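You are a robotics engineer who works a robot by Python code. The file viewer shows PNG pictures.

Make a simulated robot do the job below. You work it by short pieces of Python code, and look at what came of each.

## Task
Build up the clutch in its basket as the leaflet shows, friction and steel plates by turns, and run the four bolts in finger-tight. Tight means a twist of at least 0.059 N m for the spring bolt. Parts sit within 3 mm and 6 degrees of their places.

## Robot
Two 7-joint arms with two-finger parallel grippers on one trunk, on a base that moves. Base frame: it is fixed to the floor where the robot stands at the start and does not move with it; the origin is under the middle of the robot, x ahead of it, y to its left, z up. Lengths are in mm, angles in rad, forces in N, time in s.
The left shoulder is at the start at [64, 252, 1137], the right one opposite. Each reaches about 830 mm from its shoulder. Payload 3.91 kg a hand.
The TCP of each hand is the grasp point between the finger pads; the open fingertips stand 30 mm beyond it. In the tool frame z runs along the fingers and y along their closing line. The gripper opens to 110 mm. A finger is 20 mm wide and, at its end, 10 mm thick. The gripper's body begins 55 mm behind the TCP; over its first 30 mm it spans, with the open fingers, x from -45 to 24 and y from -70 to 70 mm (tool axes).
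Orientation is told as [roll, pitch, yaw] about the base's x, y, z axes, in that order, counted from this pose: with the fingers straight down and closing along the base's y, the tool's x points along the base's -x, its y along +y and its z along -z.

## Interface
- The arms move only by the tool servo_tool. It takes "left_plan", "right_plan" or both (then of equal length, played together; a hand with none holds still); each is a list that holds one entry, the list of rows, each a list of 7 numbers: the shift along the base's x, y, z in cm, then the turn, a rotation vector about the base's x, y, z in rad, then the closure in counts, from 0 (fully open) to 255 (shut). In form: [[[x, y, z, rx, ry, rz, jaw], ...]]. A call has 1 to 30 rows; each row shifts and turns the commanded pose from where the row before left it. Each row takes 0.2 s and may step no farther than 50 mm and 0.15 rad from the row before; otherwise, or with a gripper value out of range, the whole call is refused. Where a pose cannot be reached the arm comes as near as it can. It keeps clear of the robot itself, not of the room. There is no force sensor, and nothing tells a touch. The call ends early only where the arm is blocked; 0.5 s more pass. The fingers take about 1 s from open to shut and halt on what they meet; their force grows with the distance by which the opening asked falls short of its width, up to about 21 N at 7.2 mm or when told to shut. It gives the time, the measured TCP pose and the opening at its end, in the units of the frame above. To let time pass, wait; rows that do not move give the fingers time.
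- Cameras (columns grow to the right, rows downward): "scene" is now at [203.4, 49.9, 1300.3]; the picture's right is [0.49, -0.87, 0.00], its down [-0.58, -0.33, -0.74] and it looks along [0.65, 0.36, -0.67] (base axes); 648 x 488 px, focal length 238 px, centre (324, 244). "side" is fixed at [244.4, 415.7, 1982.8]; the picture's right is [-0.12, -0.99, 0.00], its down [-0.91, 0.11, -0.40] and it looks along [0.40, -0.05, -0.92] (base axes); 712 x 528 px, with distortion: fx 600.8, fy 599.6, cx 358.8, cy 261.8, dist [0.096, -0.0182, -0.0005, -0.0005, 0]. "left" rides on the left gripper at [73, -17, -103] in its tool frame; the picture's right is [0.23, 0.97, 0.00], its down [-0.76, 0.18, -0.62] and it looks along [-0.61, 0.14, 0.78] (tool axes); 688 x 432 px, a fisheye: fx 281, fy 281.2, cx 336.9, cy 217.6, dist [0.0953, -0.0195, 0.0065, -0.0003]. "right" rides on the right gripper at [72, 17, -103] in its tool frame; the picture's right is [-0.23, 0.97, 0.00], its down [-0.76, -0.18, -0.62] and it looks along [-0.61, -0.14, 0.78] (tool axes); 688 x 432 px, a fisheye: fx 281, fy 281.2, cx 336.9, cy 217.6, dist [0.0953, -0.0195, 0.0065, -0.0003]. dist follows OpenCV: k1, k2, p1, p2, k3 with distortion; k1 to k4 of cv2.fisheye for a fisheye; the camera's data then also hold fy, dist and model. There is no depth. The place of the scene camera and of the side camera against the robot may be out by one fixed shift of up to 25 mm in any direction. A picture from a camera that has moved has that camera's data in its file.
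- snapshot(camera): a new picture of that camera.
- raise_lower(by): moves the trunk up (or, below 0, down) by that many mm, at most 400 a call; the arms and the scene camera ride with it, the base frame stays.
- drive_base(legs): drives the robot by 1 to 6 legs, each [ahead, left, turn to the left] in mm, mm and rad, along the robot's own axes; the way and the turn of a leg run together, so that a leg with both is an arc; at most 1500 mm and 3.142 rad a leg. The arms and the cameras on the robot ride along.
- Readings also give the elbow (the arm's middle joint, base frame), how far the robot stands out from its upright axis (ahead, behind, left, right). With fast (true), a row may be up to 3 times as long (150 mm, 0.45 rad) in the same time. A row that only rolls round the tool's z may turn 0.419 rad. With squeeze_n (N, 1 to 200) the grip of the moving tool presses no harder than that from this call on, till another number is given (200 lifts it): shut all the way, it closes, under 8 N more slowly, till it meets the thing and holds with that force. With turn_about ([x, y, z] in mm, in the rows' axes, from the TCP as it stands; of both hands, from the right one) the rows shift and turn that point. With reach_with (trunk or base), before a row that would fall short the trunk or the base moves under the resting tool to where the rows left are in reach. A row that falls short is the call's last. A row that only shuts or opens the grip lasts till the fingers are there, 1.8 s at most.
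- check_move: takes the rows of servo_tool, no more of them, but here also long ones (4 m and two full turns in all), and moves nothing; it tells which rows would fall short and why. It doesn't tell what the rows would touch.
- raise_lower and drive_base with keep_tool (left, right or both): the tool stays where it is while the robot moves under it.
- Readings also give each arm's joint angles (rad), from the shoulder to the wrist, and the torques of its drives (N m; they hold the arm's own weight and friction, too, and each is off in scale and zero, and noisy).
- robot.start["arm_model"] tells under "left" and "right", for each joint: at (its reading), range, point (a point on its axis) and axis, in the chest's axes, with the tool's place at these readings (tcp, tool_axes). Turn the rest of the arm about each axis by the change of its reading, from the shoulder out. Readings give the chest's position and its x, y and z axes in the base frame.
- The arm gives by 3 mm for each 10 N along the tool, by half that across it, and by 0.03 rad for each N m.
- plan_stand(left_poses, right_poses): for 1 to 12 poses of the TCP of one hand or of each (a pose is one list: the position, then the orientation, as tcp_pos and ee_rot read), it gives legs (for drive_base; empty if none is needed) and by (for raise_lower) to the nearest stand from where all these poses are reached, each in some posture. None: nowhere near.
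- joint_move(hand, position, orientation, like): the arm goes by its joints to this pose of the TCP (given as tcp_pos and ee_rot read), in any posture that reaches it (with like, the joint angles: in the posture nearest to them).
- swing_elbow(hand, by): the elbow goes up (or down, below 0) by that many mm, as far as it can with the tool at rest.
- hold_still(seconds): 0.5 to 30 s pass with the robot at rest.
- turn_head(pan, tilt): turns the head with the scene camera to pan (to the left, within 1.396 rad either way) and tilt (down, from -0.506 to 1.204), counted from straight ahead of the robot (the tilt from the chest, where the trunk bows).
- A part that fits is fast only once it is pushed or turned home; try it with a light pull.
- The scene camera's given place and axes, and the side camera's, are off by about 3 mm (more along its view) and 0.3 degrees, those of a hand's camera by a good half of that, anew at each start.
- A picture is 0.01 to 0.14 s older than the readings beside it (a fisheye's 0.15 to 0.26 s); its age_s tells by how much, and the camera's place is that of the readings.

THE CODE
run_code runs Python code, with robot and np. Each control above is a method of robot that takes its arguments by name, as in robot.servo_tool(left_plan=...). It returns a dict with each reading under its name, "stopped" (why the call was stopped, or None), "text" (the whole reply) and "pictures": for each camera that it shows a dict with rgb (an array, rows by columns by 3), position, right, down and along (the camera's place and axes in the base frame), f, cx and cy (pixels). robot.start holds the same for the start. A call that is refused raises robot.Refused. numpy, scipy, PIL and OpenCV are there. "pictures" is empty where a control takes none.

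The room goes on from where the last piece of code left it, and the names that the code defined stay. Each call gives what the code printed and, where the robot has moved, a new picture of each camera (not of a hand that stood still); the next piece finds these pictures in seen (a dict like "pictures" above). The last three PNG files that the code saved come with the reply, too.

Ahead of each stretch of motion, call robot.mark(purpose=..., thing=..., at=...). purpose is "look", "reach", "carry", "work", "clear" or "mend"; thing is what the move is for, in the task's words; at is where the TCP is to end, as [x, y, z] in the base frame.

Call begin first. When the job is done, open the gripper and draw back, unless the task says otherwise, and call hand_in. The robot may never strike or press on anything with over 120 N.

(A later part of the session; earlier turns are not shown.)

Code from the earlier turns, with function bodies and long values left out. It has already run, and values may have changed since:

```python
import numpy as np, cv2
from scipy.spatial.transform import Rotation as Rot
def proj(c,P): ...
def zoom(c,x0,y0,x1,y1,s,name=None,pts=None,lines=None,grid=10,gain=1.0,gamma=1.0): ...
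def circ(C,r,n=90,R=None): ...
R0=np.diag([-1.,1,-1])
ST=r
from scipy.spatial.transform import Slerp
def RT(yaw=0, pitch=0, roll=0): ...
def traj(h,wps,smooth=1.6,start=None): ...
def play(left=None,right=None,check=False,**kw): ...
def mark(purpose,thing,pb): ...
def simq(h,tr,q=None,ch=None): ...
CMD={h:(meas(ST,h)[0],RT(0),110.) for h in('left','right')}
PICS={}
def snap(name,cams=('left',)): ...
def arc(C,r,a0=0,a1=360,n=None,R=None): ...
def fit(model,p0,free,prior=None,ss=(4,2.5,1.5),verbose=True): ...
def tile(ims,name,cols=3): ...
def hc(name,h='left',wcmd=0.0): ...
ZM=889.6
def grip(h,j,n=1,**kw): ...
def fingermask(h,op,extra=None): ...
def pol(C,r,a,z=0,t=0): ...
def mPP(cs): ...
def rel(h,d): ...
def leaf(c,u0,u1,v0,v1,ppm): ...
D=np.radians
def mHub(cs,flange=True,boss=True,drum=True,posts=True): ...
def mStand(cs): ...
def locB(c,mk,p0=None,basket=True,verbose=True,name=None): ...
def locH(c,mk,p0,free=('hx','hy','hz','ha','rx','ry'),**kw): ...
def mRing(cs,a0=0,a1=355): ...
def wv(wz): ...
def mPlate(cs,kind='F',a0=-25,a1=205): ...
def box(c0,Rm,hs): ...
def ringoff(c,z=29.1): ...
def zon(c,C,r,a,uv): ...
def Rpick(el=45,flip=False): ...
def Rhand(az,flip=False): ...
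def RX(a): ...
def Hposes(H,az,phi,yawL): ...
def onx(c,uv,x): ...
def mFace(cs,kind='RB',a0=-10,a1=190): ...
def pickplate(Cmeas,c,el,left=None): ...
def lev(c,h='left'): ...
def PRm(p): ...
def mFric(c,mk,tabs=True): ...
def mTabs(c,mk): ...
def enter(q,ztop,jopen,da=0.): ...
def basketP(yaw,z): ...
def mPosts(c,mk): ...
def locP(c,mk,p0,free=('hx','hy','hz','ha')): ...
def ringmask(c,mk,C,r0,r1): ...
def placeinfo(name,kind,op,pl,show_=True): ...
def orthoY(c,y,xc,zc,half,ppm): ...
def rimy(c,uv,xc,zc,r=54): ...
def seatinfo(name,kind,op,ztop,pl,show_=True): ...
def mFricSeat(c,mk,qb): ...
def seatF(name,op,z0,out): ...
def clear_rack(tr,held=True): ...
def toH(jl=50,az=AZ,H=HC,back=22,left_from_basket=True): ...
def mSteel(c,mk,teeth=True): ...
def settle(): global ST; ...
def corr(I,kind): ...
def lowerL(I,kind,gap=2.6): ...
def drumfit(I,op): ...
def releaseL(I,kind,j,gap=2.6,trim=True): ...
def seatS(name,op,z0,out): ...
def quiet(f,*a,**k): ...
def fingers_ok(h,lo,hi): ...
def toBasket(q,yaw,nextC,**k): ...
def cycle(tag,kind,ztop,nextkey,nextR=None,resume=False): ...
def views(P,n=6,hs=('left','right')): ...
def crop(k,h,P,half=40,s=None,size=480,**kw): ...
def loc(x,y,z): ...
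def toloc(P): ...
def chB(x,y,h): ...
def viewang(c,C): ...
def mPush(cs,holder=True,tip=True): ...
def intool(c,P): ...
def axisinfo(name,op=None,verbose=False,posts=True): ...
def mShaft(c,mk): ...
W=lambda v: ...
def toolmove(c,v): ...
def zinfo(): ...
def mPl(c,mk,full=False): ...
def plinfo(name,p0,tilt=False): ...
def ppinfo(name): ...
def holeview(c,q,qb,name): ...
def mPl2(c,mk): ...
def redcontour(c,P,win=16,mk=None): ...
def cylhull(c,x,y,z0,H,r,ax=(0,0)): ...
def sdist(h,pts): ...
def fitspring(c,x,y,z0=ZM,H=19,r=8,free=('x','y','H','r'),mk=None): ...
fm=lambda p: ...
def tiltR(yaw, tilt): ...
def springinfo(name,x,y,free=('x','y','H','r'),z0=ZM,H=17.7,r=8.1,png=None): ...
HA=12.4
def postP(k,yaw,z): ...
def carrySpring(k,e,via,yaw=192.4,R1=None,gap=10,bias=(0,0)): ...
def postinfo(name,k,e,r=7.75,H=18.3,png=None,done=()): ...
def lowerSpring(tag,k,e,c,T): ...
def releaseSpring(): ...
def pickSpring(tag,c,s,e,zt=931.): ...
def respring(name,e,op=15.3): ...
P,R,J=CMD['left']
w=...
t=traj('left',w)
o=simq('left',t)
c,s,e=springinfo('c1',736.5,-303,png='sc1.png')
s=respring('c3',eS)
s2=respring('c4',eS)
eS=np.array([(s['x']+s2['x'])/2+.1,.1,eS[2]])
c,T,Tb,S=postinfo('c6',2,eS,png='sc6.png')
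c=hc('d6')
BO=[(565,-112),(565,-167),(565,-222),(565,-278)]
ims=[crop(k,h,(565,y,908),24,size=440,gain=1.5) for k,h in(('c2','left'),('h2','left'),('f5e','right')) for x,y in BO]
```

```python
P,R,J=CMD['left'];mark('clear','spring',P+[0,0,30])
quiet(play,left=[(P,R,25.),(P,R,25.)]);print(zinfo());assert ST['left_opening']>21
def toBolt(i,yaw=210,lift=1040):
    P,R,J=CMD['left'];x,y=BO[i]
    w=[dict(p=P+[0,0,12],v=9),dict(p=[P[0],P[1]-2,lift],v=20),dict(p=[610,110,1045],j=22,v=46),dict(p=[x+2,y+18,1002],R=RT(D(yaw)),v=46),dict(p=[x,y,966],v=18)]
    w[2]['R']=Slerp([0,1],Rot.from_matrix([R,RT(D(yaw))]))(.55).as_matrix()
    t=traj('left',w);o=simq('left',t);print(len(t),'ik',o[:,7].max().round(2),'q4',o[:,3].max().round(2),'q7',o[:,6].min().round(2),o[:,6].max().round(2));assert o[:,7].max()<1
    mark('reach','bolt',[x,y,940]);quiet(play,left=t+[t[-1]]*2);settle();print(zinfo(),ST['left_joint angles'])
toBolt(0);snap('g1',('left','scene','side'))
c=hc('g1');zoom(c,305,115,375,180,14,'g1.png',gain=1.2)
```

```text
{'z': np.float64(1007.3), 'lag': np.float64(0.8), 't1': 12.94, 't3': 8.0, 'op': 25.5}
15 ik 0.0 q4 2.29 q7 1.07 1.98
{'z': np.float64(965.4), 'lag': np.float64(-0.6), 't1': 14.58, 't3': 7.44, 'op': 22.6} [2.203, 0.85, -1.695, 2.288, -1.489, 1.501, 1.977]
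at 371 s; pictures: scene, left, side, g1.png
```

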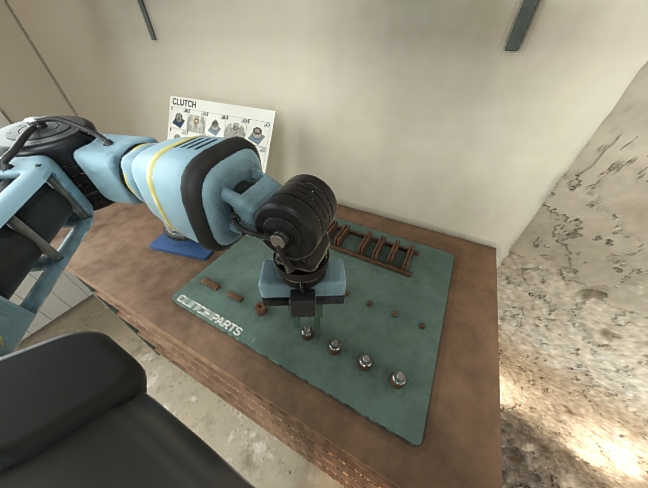

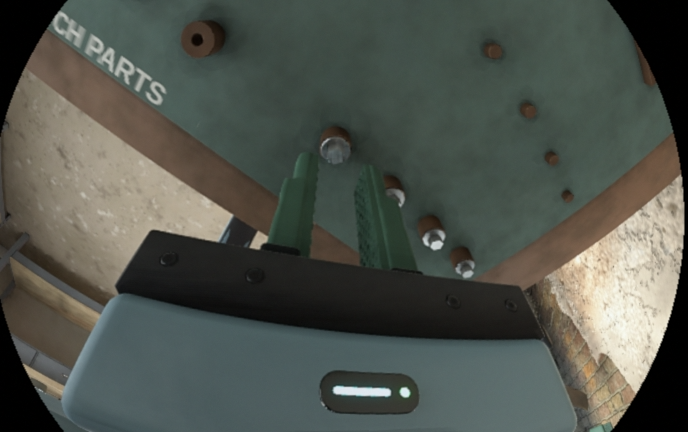

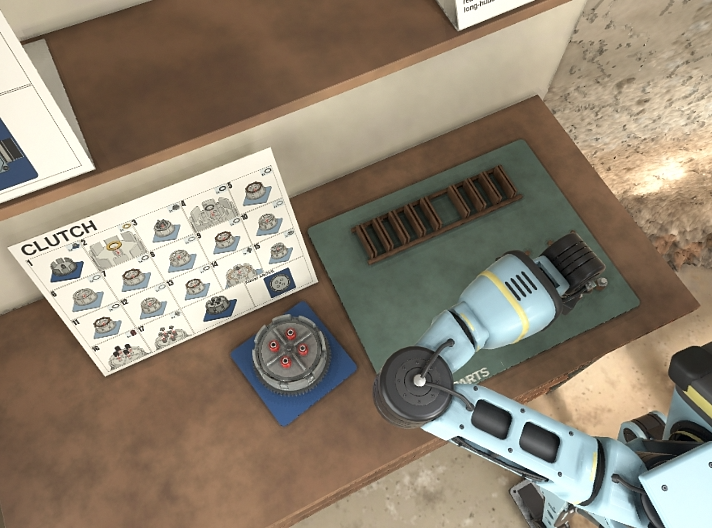

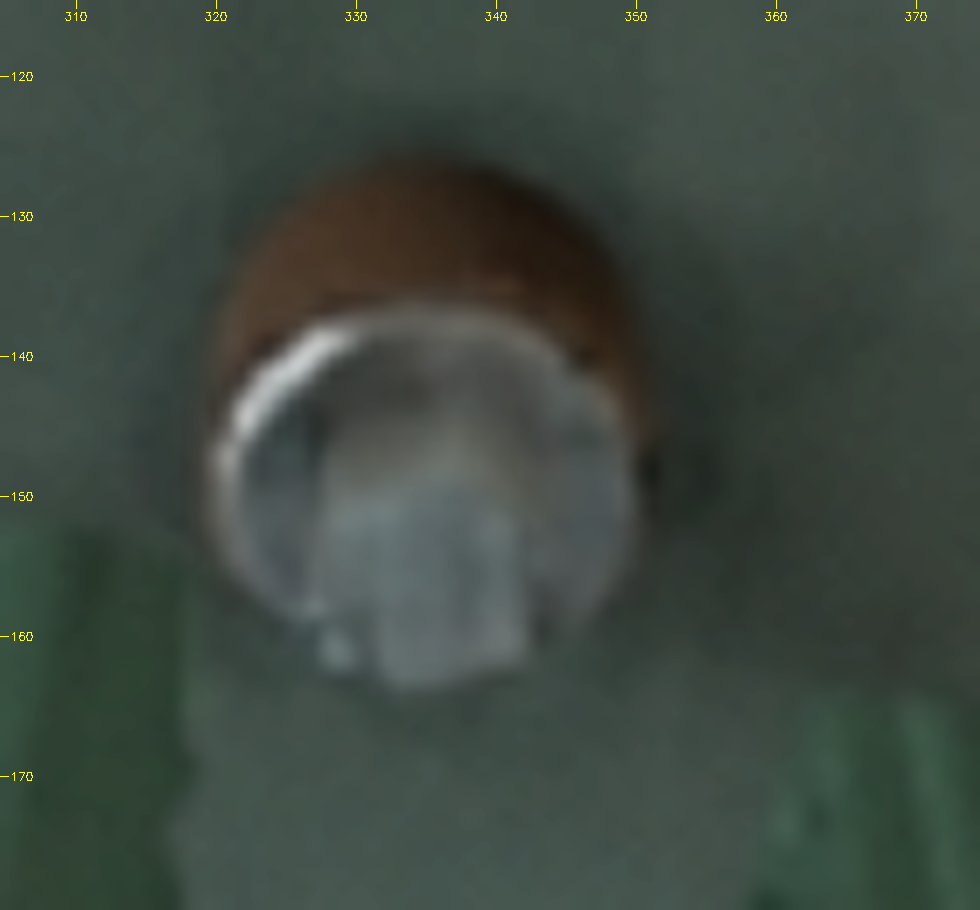

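```python
def hexpts(x,y,z,a,af=10.):
    return np.array([pol([x,y],af/np.sqrt(3),a+60*k,z) for k in range(7)])
def mBoltH(c,mk,C0):
    v=viewang(c,C0)
    def m(p):
        C=np.array([p['x'],p['y'],0.])
        return [(c,arc(C+[0,0,ZM],p['rh'],v-80,v+80,18),dict(mask=mk,thr=2,kind='RG')),(c,arc(C+[0,0,p['zw']-p['tw']],p['rw'],v-80,v+80,18),dict(mask=mk,thr=2,kind='RB')),
                (c,arc(C+[0,0,p['zw']],p['rw'],v+95,v+135,6),dict(mask=mk,thr=2)),(c,arc(C+[0,0,p['zw']],p['rw'],v-135,v-95,6),dict(mask=mk,thr=2))]
    return m
def boltlines(c,p,holder=True):
    L=[proj(c,circ([p['x'],p['y'],p['zw']],p['rw'])),proj(c,hexpts(p['x'],p['y'],p['zw']+p['hh'],p['a'])),proj(c,hexpts(p['x'],p['y'],p['zw'],p['a']))]
    if holder:L.append(proj(c,circ([p['x'],p['y'],ZM],p['rh'])))
    return L
mk=fingermask('left',ST['left_opening'])
pb=dict(x=565,y=-112,rh=10.5,rw=9.2,zw=907,tw=1.5,hh=9,a=30)
pb=fit(mBoltH(c,mk,BO[0]),pb,['x','y','rh','rw','zw'],ss=(4,2.5,1.5));print(intool(c,[pb['x'],pb['y'],pb['zw']]))
ims=[zoom(c,312,120,360,168,12,gain=1.3,lines=boltlines(c,pb))]
for i in(2,3):
    q=fit(mBoltH(c,mk,BO[i]),dict(pb,x=565,y=BO[i][1]),['x','y','zw'],ss=(4,2.5,1.5));ims.append(crop('g1','left',(q['x'],q['y'],905),20,size=576,gain=1.2,lines=boltlines(c,q)))
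for k,i in(('h2',0),('h2',1),('c2',1)):
    cc=hc(k);q=fit(mBoltH(cc,fingermask('left',30),BO[i]),dict(pb,x=565,y=BO[i][1]),['x','y','zw'],ss=(4,2.5,1.5));ims.append(crop(k,'left',(q['x'],q['y'],905),20,size=576,gain=1.2,lines=boltlines(cc,q)))
tile(ims,'g1f.png')
```

```text
n 43 med|r| 0.21 x=564.16(0.17) y=-111.55(0.15) rh=10.21(0.16) rw=9.35(0.07) zw=906.76(0.52)
[ -0.16  -1.45 -59.32]
n 45 med|r| 0.17 x=563.77(0.09) y=-220.35(0.11) zw=906.73(0.15)
n 30 med|r| 0.32 x=562.84(0.14) y=-274.87(0.17) zw=906.88(0.21)
n 46 med|r| 0.25 x=566.76(0.10) y=-110.58(0.06) zw=906.38(0.12)
n 48 med|r| 0.20 x=566.58(0.10) y=-165.09(0.07) zw=906.27(0.10)
n 42 med|r| 0.22 x=563.48(0.13) y=-167.91(0.09) zw=906.43(0.12)
at 371 s; pictures: g1f.png
```

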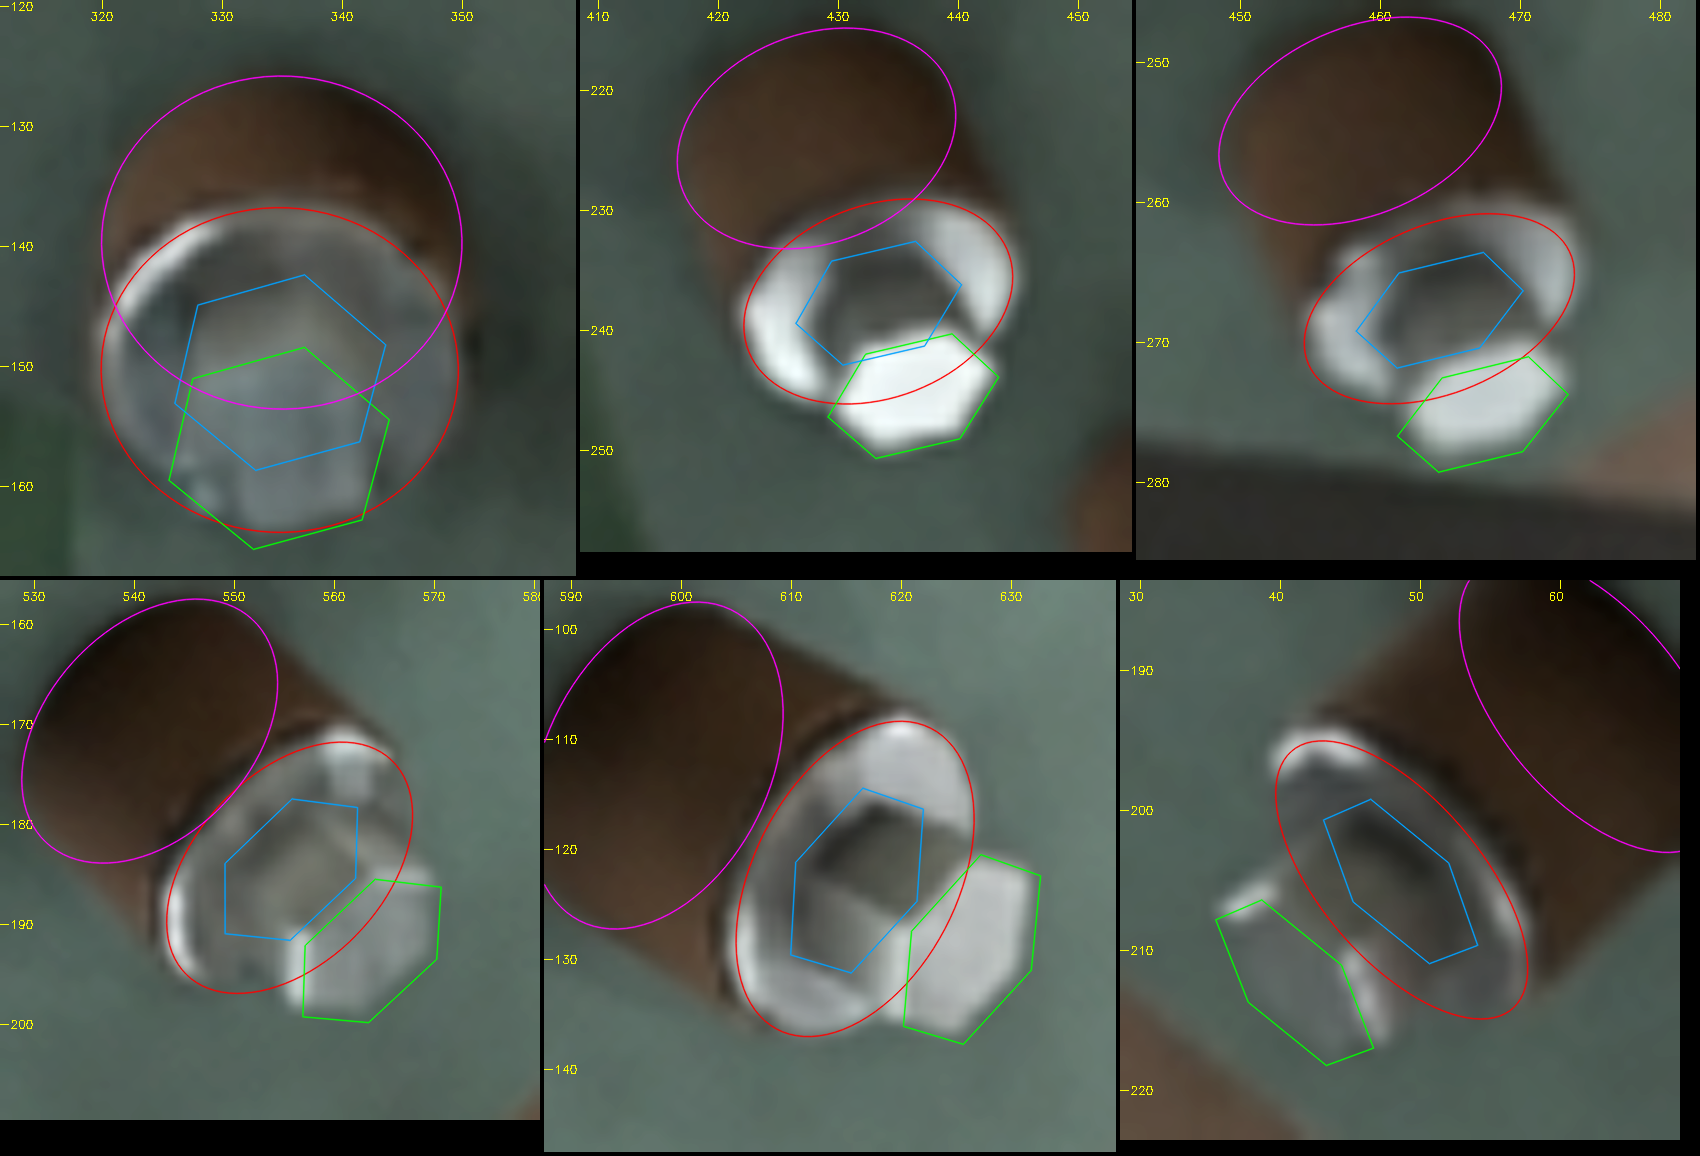

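```python
XR=1.4
def boltinfo(name,p0,png=None,free=('x','y','zw')):
    c=hc(name);mk=fingermask('left',ST['left_opening']);q=fit(mBoltH(c,mk,(p0['x'],p0['y'])),p0,list(free),ss=(4,2.5,1.5),prior=None)
    e=intool(c,[q['x'],q['y'],q['zw']]);print('bolt in tool',e,'tcp',c['tcp'])
    if png:zoom(c,305,130,375,200,12,png,gain=1.5,lines=boltlines(c,q))
    return c,q,e
pb.update(hh=8,zw=906.6)
c,q,e=boltinfo('g1',pb)
P,R,J=CMD['left'];d=toolmove(c,(e[0]-XR,e[1]));Pn=P+d+[0,0,941.5-c['tcp'][2]]
t=traj('left',[dict(p=(P+Pn)/2+d/2,v=11),dict(p=Pn,v=7)],1.2);quiet(play,left=t+[t[-1]]*3);print(zinfo());snap('g2')
c,q,e=boltinfo('g2',q,'g2.png')
```

```text
n 42 med|r| 0.19 x=564.15(0.07) y=-111.52(0.07) zw=906.79(0.25)
bolt in tool [ -0.17  -1.47 -59.3 ] tcp [ 564.64 -112.9   966.08]
{'z': np.float64(942.0), 'lag': np.float64(0.6), 't1': 15.23, 't3': 7.49, 'op': 22.6}
n 36 med|r| 0.22 x=564.00(0.06) y=-112.25(0.07) zw=905.56(0.21)
bolt in tool [  1.98   0.46 -36.33] tcp [ 565.43 -110.88  941.89]
at 372 s; pictures: scene, left, side, g2.png
```

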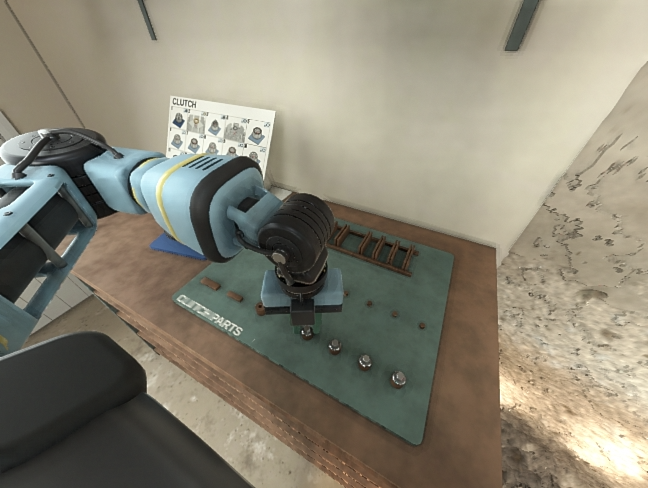

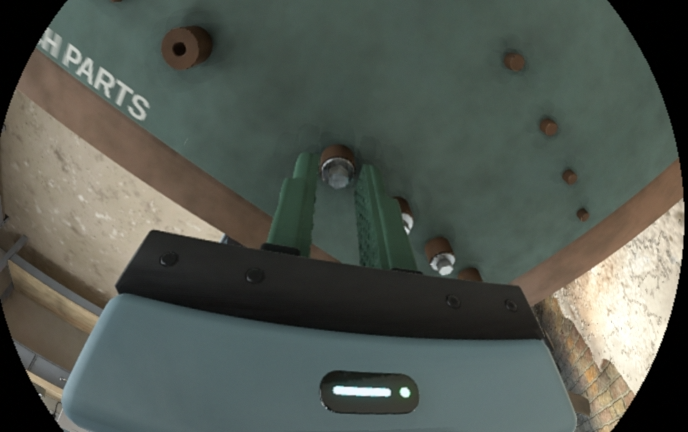

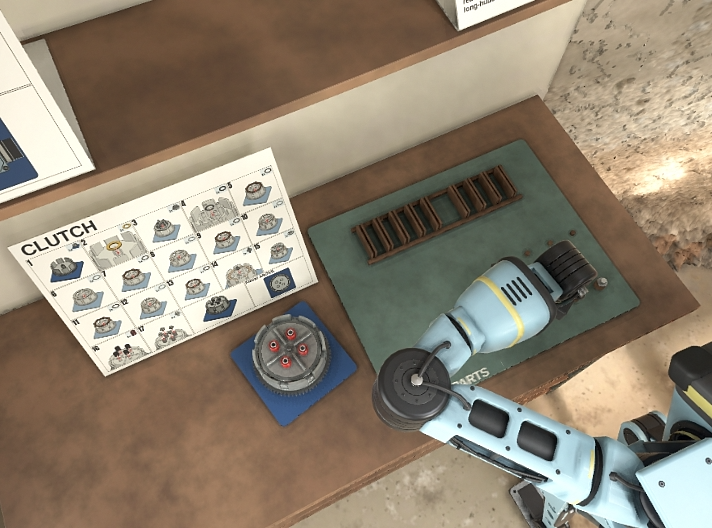

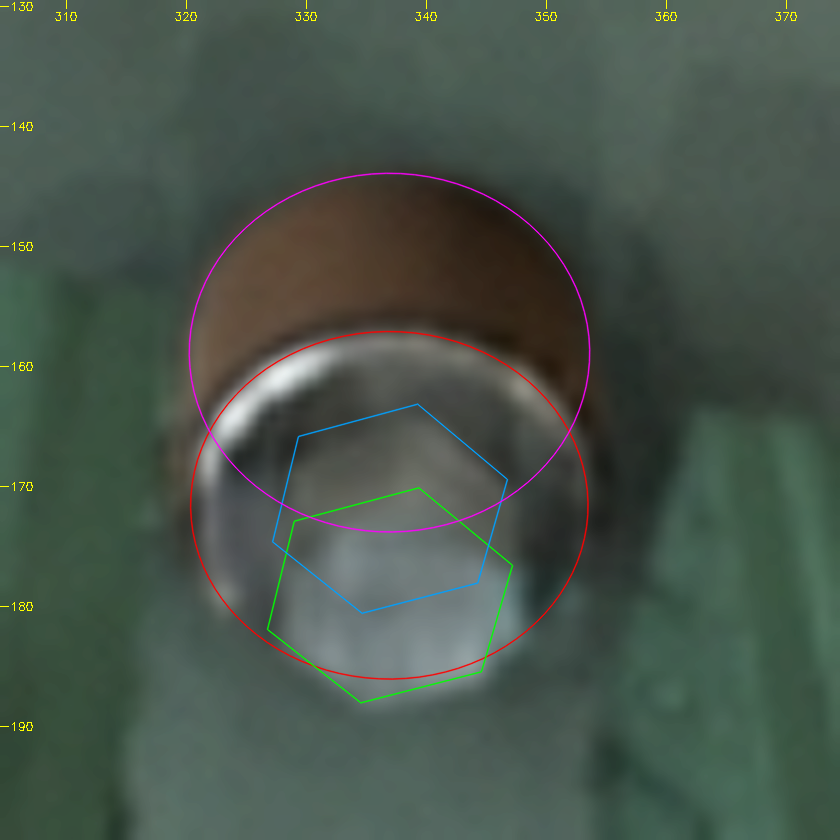

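```python
P,R,J=CMD['left'];Pn=P+toolmove(c,(.15,.5))+[0,0,-2.2]
quiet(play,left=[(Pn,R,16.)]*3+[(Pn,R,0.)],squeeze_n=200);settle();print(zinfo(),ST['left_joint torques']);snap('g3')
c,q,e=boltinfo('g3',dict(q,zw=906.6),'g3.png')
```

```text
{'z': np.float64(939.4), 'lag': np.float64(0.2), 't1': 14.71, 't3': 7.52, 'op': 9.0} [14.71, -1.08, 7.52, -0.06, 0.02, 0.07, 0.01]
n 16 med|r| 0.23 x=564.02(0.09) y=-111.38(0.10) zw=905.98(0.37)
bolt in tool [  1.89   0.44 -33.64] tcp [ 565.39 -110.09  939.62]
at 374 s; pictures: scene, left, side, g3.png
```

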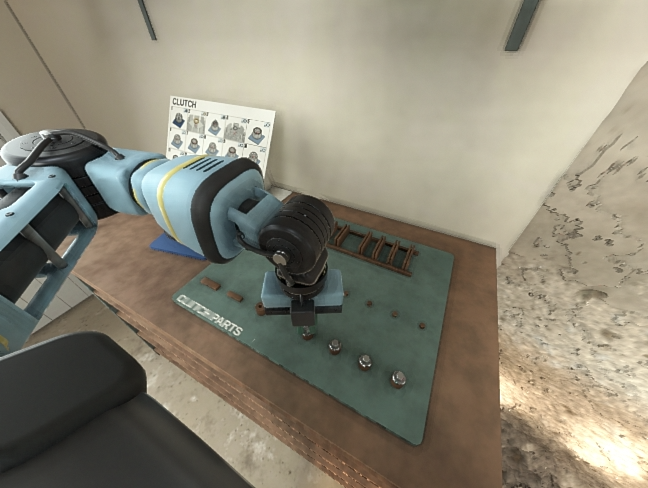

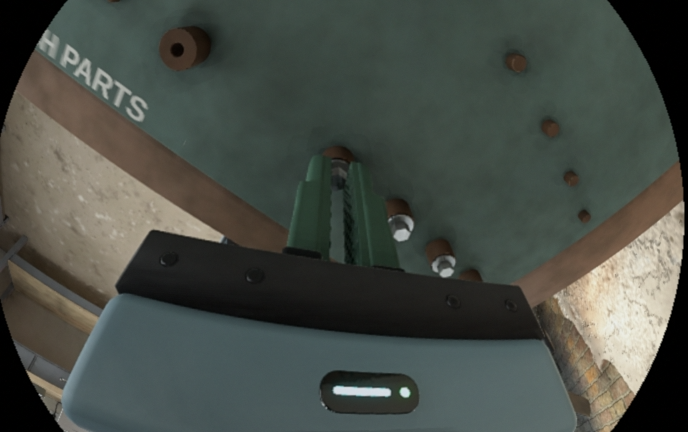

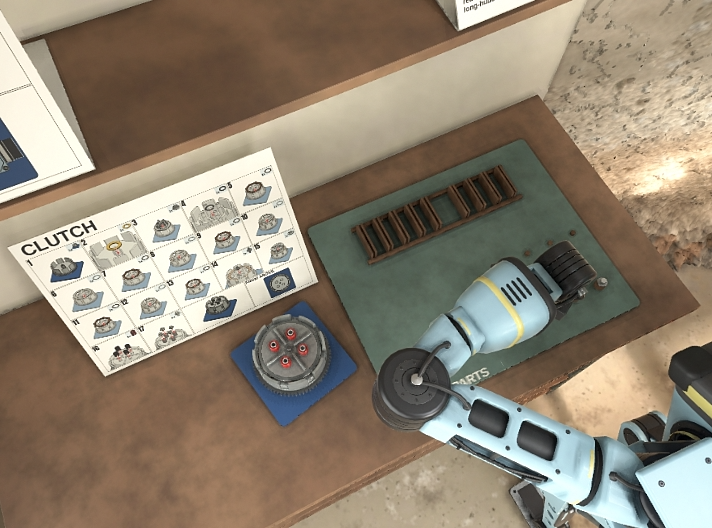

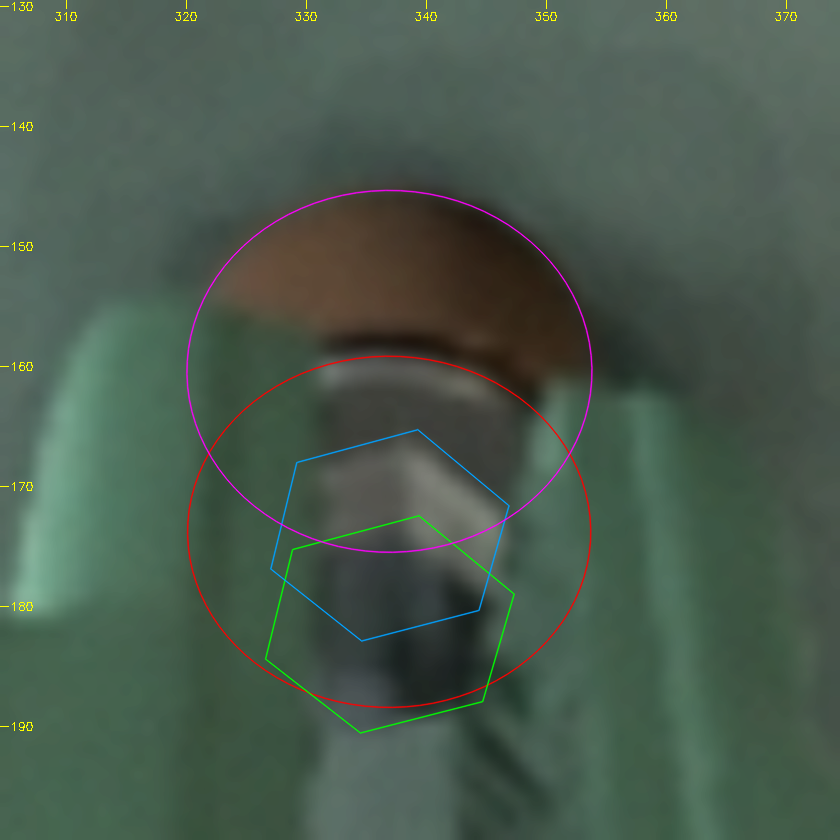

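```python
def carryBolt(k,e,yaw,z=1042):
    P,R,J=CMD['left'];R1=RT(D(yaw));y0=np.degrees(np.arctan2(-R[1,0],-R[0,0]))%360
    Pb=postP(k,yaw,z)-R1@R0@np.array([e[0],e[1],0])
    Ry=lambda f:RT(D(y0+f*(yaw-y0)))
    w=[dict(p=P+[0,0,10],v=6),dict(p=P+[0,0,34],v=15),dict(p=[P[0]+20,P[1]+.2*(Pb[1]-P[1]),1040],R=Ry(.2),v=40),dict(p=[(P[0]+Pb[0])/2+10,P[1]+.6*(Pb[1]-P[1]),1062],R=Ry(.6),v=46),dict(p=Pb+[-4,-22,20],R=Ry(.97),v=36),dict(p=Pb+[0,0,9],R=R1,v=16),dict(p=Pb,v=8)]
    t=traj('left',w);o=simq('left',t);print(len(t),'ik err',o[:,7].max().round(2),'q2',o[:,1].max().round(2),'q7',o[:,6].max().round(2));assert o[:,7].max()<1 and o[:,6].max()<2.95
    assert all(x[0][2]>z-.5 for x in t if x[0][1]>225)
    mark('carry','bolt',Pb-[0,0,20]);quiet(play,left=t+[t[-1]]*2);settle();print(zinfo(),ST['left_joint angles'])
def boltpost(name,k,e,png=None,skip=()):
    c=hc(name);mk=fingermask('left',ST['left_opening'],[np.array([[x,y,z] for x in(-12,9) for y in(-10.5,10.5) for z in(20,37)])]);yaw=np.degrees(np.arctan2(-c['toolR'][1,0],-c['toolR'][0,0]));b0=basketP(yaw,0)
    qb=locB(c,mk,dict(x=b0[0],y=b0[1]))
    mp=mPosts(c,mk);keep=[j for j in range(4) if j not in skip]
    Tb=pol([qb['x'],qb['y']],25,HA+45+90*k,qb['zt']+16.6)
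    try:
        qp=fit(lambda p:[x for i,x in enumerate(mp(p)) if i//2 in keep],dict(hx=qb['x'],hy=qb['y'],hz=qb['zt']-33.7,ha=HA),['hx','hy'],ss=(2.5,1.5))
        T=pol([qp['hx'],qp['hy']],25,HA+45+90*k,qb['zt']+16.6)
    except Exception as ex:print('posts fit failed');T=Tb;qp=dict(hx=qb['x'],hy=qb['y'])
    S=c['tcp']+c['toolR']@R0@np.array(e)
    print('yaw %.1f'%(yaw%360),'post-washer',(T-S).round(2),'by basket',(Tb-S).round(2),'in tool',intool(c,T),intool(c,Tb))
    if png:
        L=[proj(c,circ(pol([qp['hx'],qp['hy']],25,HA+45+90*j,T[2]),rr)) for j in range(4) for rr in(5.1,3)]+[proj(c,circ(S,9.35))]
        zoom(c,260,70,420,220,7,png,gain=1.3,lines=L)
    return c,T,Tb,S
eB=np.array([1.7,.2,-33.2])
carryBolt(3,eB,338);snap('g4',('left','scene'));c,T,Tb,S=boltpost('g4',3,eB,'g4.png');zoom(c,315,135,365,195,14,'g4z.png',gain=1.5)
```

```text
24 ik err 0.0 q2 1.29 q7 2.74
{'z': np.float64(1041.1), 'lag': np.float64(-0.9), 't1': 14.99, 't3': 7.61, 'op': 9.0} [2.344, 1.21, -1.719, 1.164, -1.524, 1.744, 2.735]
n 123 med|r| 0.14 x=682.94(0.04) y=309.99(0.03) zt=967.56(0.08) sa=12.60(0.07)
n 94 med|r| 0.23 hx=682.26(0.03) hy=310.40(0.03)
yaw 337.8 post-washer [ -0.99   0.74 -24.75] by basket [ -0.31   0.34 -24.75] in tool [  0.51   0.62 -57.95] [  1.29   0.5  -57.95]
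at 380 s; pictures: scene, left, side, g4.png, g4z.png
```

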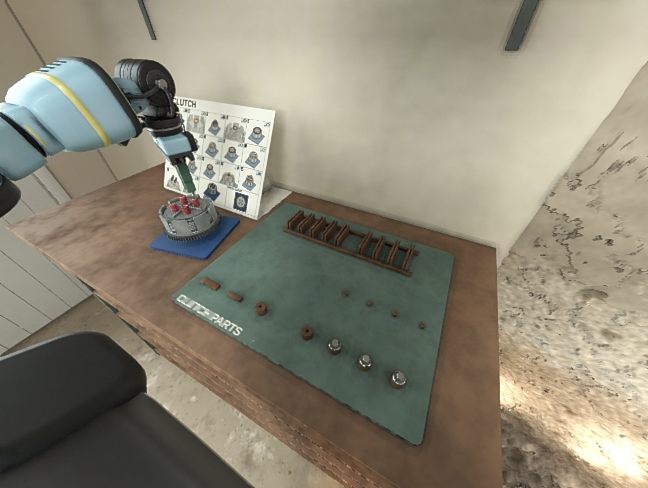

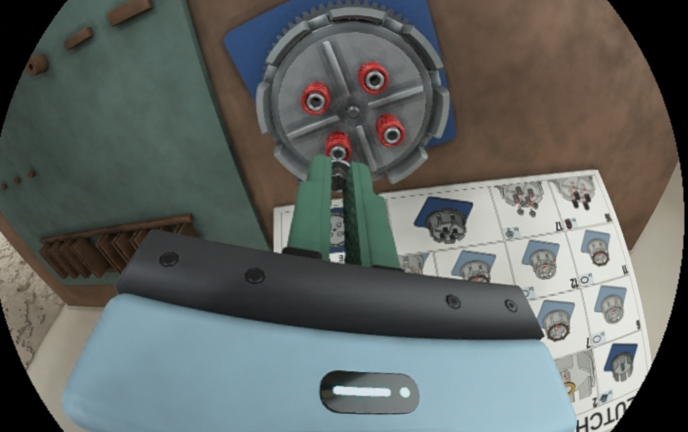

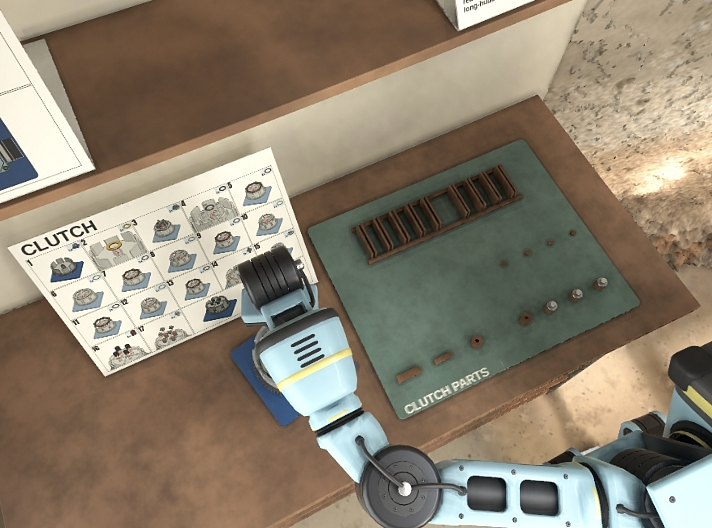

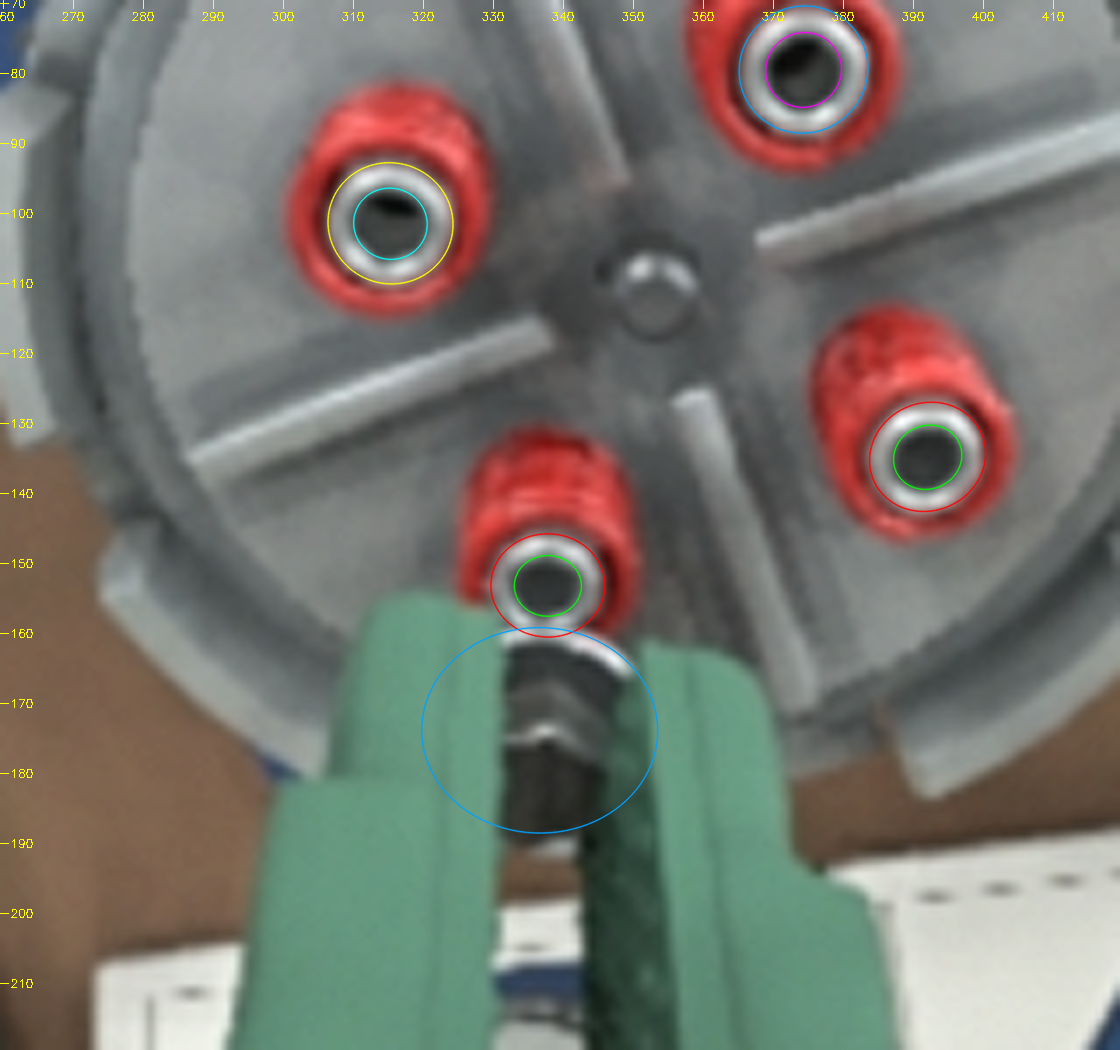

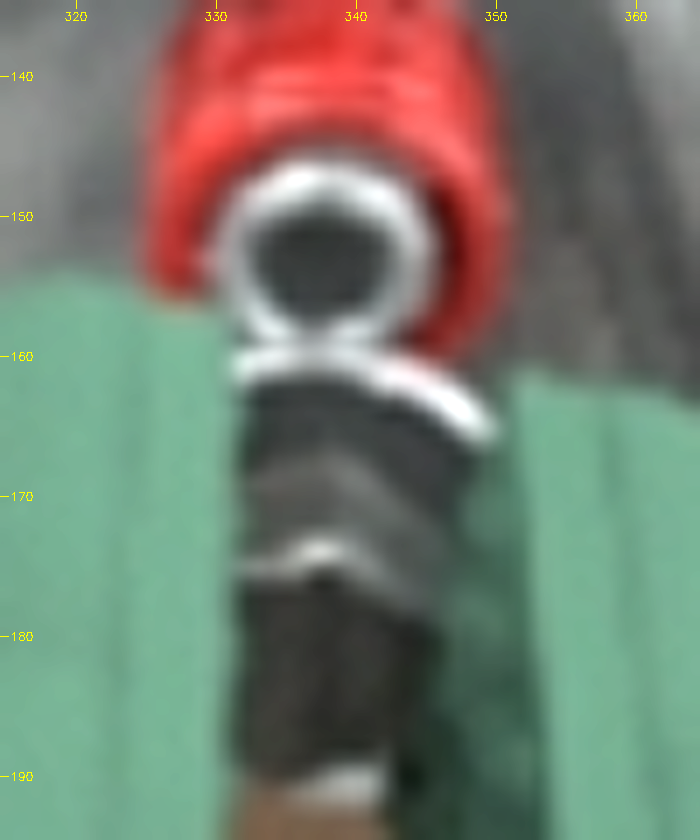

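```python
P,R,J=CMD['left'];d=T-S
t=traj('left',[dict(p=P+[d[0],d[1],-2],t=1),dict(p=P+[d[0],d[1],d[2]+17],v=4)],1.2);quiet(play,left=t+[t[-1]]*3);z0=zinfo();print(z0)
snap('g5',('left','scene'));c,T,Tb,S=boltpost('g5',3,eB,'g5.png')
cs=PICS['g4']['scene'];uv=np.atleast_2d(proj(cs,[[704,298,1000]]))[0].astype(int)
tile([zoom(PICS[k]['scene'],uv[0]-22,uv[1]-25,uv[0]+22,uv[1]+22,14,gain=1.3) for k in('g4','g5')],'g5s.png',cols=2)
```

```text
{'z': np.float64(1035.1), 'lag': np.float64(0.9), 't1': 14.47, 't3': 7.61, 'op': 9.0}
n 118 med|r| 0.14 x=683.29(0.04) y=309.85(0.03) zt=967.24(0.07) sa=12.54(0.07)
n 84 med|r| 0.28 hx=682.69(0.04) hy=310.30(0.03)
yaw 337.8 post-washer [  0.71  -0.72 -17.68] by basket [  1.31  -1.16 -17.68] in tool [  2.65  -0.12 -50.88] [  3.37  -0.31 -50.88]
at 381 s; pictures: scene, left, side, g5.png, g5s.png
```

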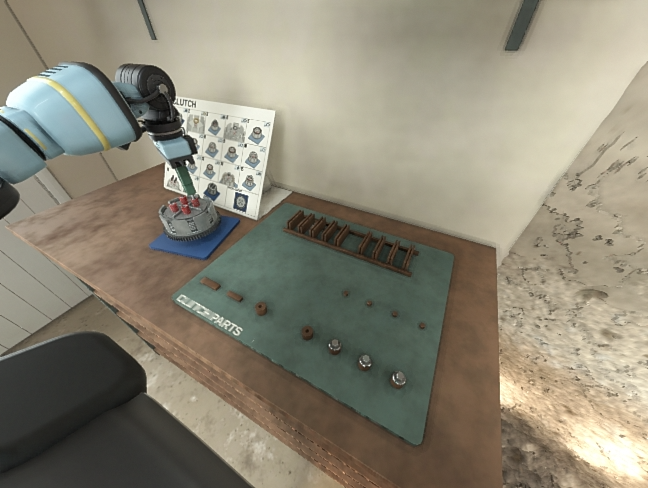

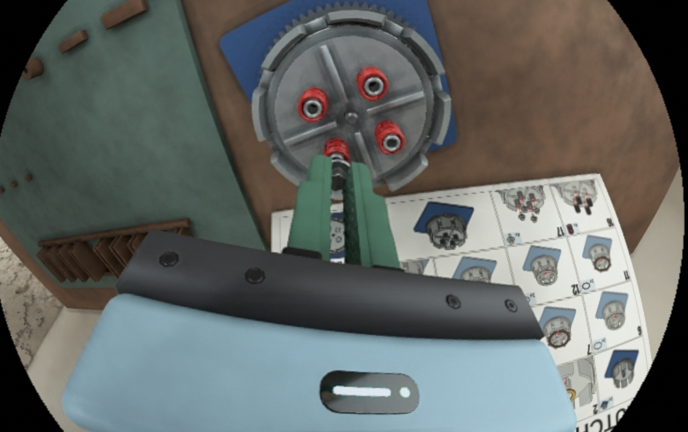

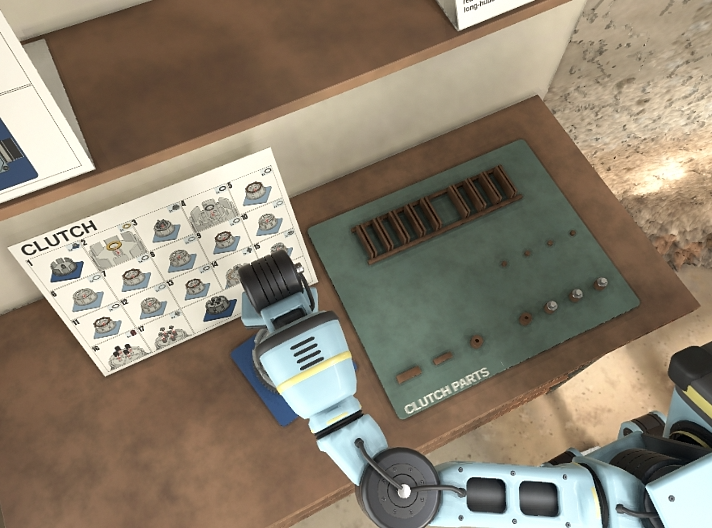

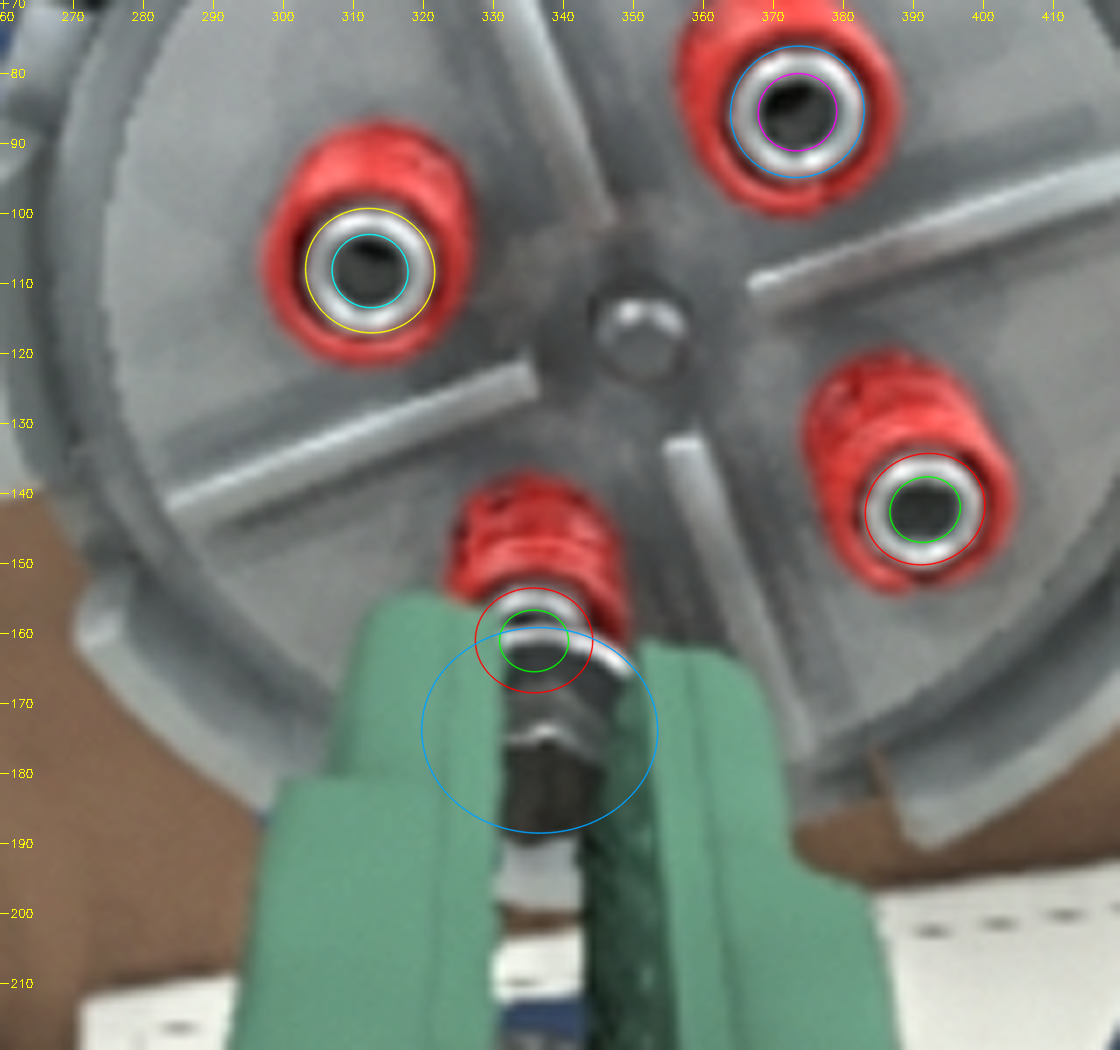

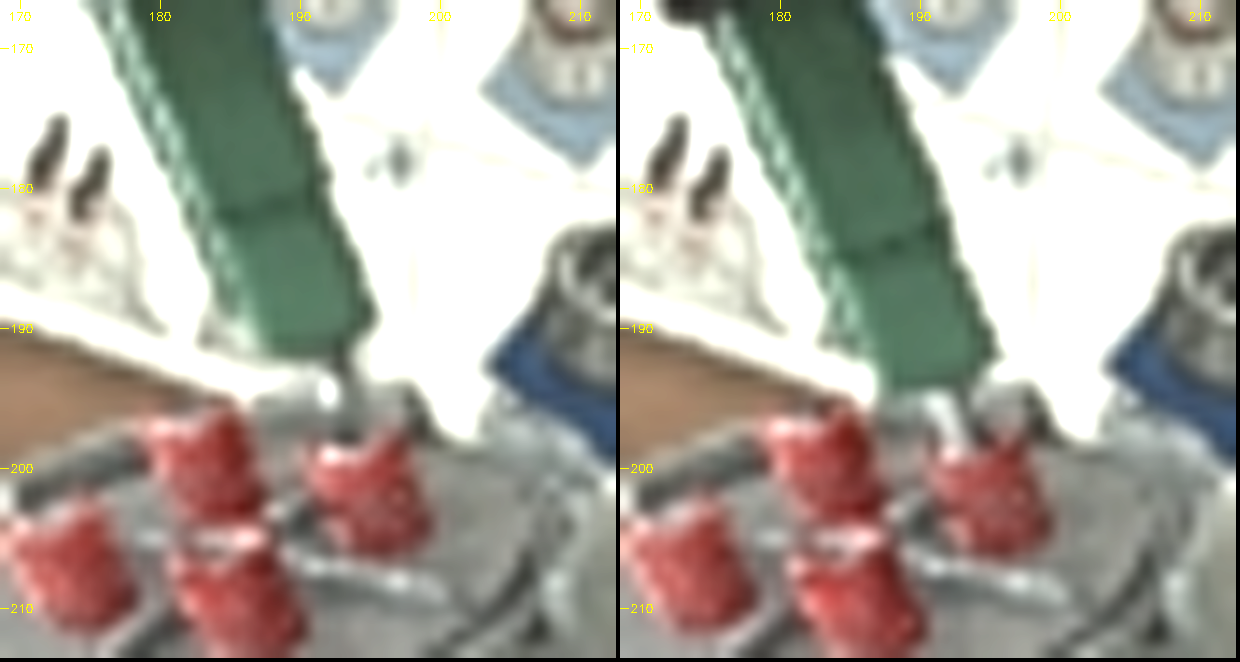

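```python
P,R,J=CMD['left'];d=T-S;Pn=P+[.8*d[0],.8*d[1],-1.5]
quiet(play,left=[(Pn,R,J)]*4);z0=zinfo();print(z0)
snap('g6');c,T,Tb,S=boltpost('g6',3,eB);d=T-S
if np.hypot(*d[:2])<.55:
    mark('work','bolt',Pn+[0,0,-14])
    for i in range(4):
        P,R,J=CMD['left'];t=traj('left',[dict(p=P+[0,0,-3.5],v=2)],1.);quiet(play,left=t+[t[-1]]);z=zinfo();print(z,ST['left_joint torques'])
        if z['lag']>z0['lag']+1.3 or z['t1']<z0['t1']-1.2:break
    settle();snap('g7',('left','scene'));c,T,Tb,S=boltpost('g7',3,eB,'g7.png');print(zinfo())
```

```text
{'z': np.float64(1032.3), 'lag': np.float64(-0.4), 't1': 14.78, 't3': 7.62, 'op': 9.0}
n 119 med|r| 0.16 x=684.35(0.04) y=309.70(0.03) zt=967.42(0.08) sa=12.67(0.07)
n 84 med|r| 0.34 hx=683.56(0.04) hy=310.17(0.03)
yaw 337.8 post-washer [  0.02   0.33 -15.59] by basket [  0.81  -0.14 -15.59] in tool [  1.59   0.58 -48.79] [  2.5    0.44 -48.79]
{'z': np.float64(1029.2), 'lag': np.float64(-0.0), 't1': 13.76, 't3': 7.66, 'op': 9.0} [13.76, -4.7, 7.66, 0.0, 0.09, 0.12, -0.02]
{'z': np.float64(1025.7), 'lag': np.float64(-0.0), 't1': 14.21, 't3': 7.39, 'op': 9.0} [14.21, -4.47, 7.39, -0.16, 0.06, 0.06, 0.01]
{'z': np.float64(1025.1), 'lag': np.float64(2.9), 't1': 11.55, 't3': 6.01, 'op': 8.9} [11.55, -5.48, 6.01, -0.11, 0.39, 0.06, -0.09]
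n 115 med|r| 0.17 x=683.87(0.04) y=309.14(0.03) zt=967.17(0.07) sa=12.62(0.08)
n 84 med|r| 0.27 hx=683.52(0.04) hy=309.35(0.03)
yaw 337.9 post-washer [ 0.16  0.04 -7.98] by basket [ 0.5  -0.17 -7.98] in tool [  1.83   0.32 -41.18] [  2.23   0.25 -41.18]
{'z': np.float64(1025.1), 'lag': np.float64(2.9), 't1': 11.63, 't3': 5.54, 'op': 8.9}
at 385 s; pictures: scene, left, side, g7.png
```

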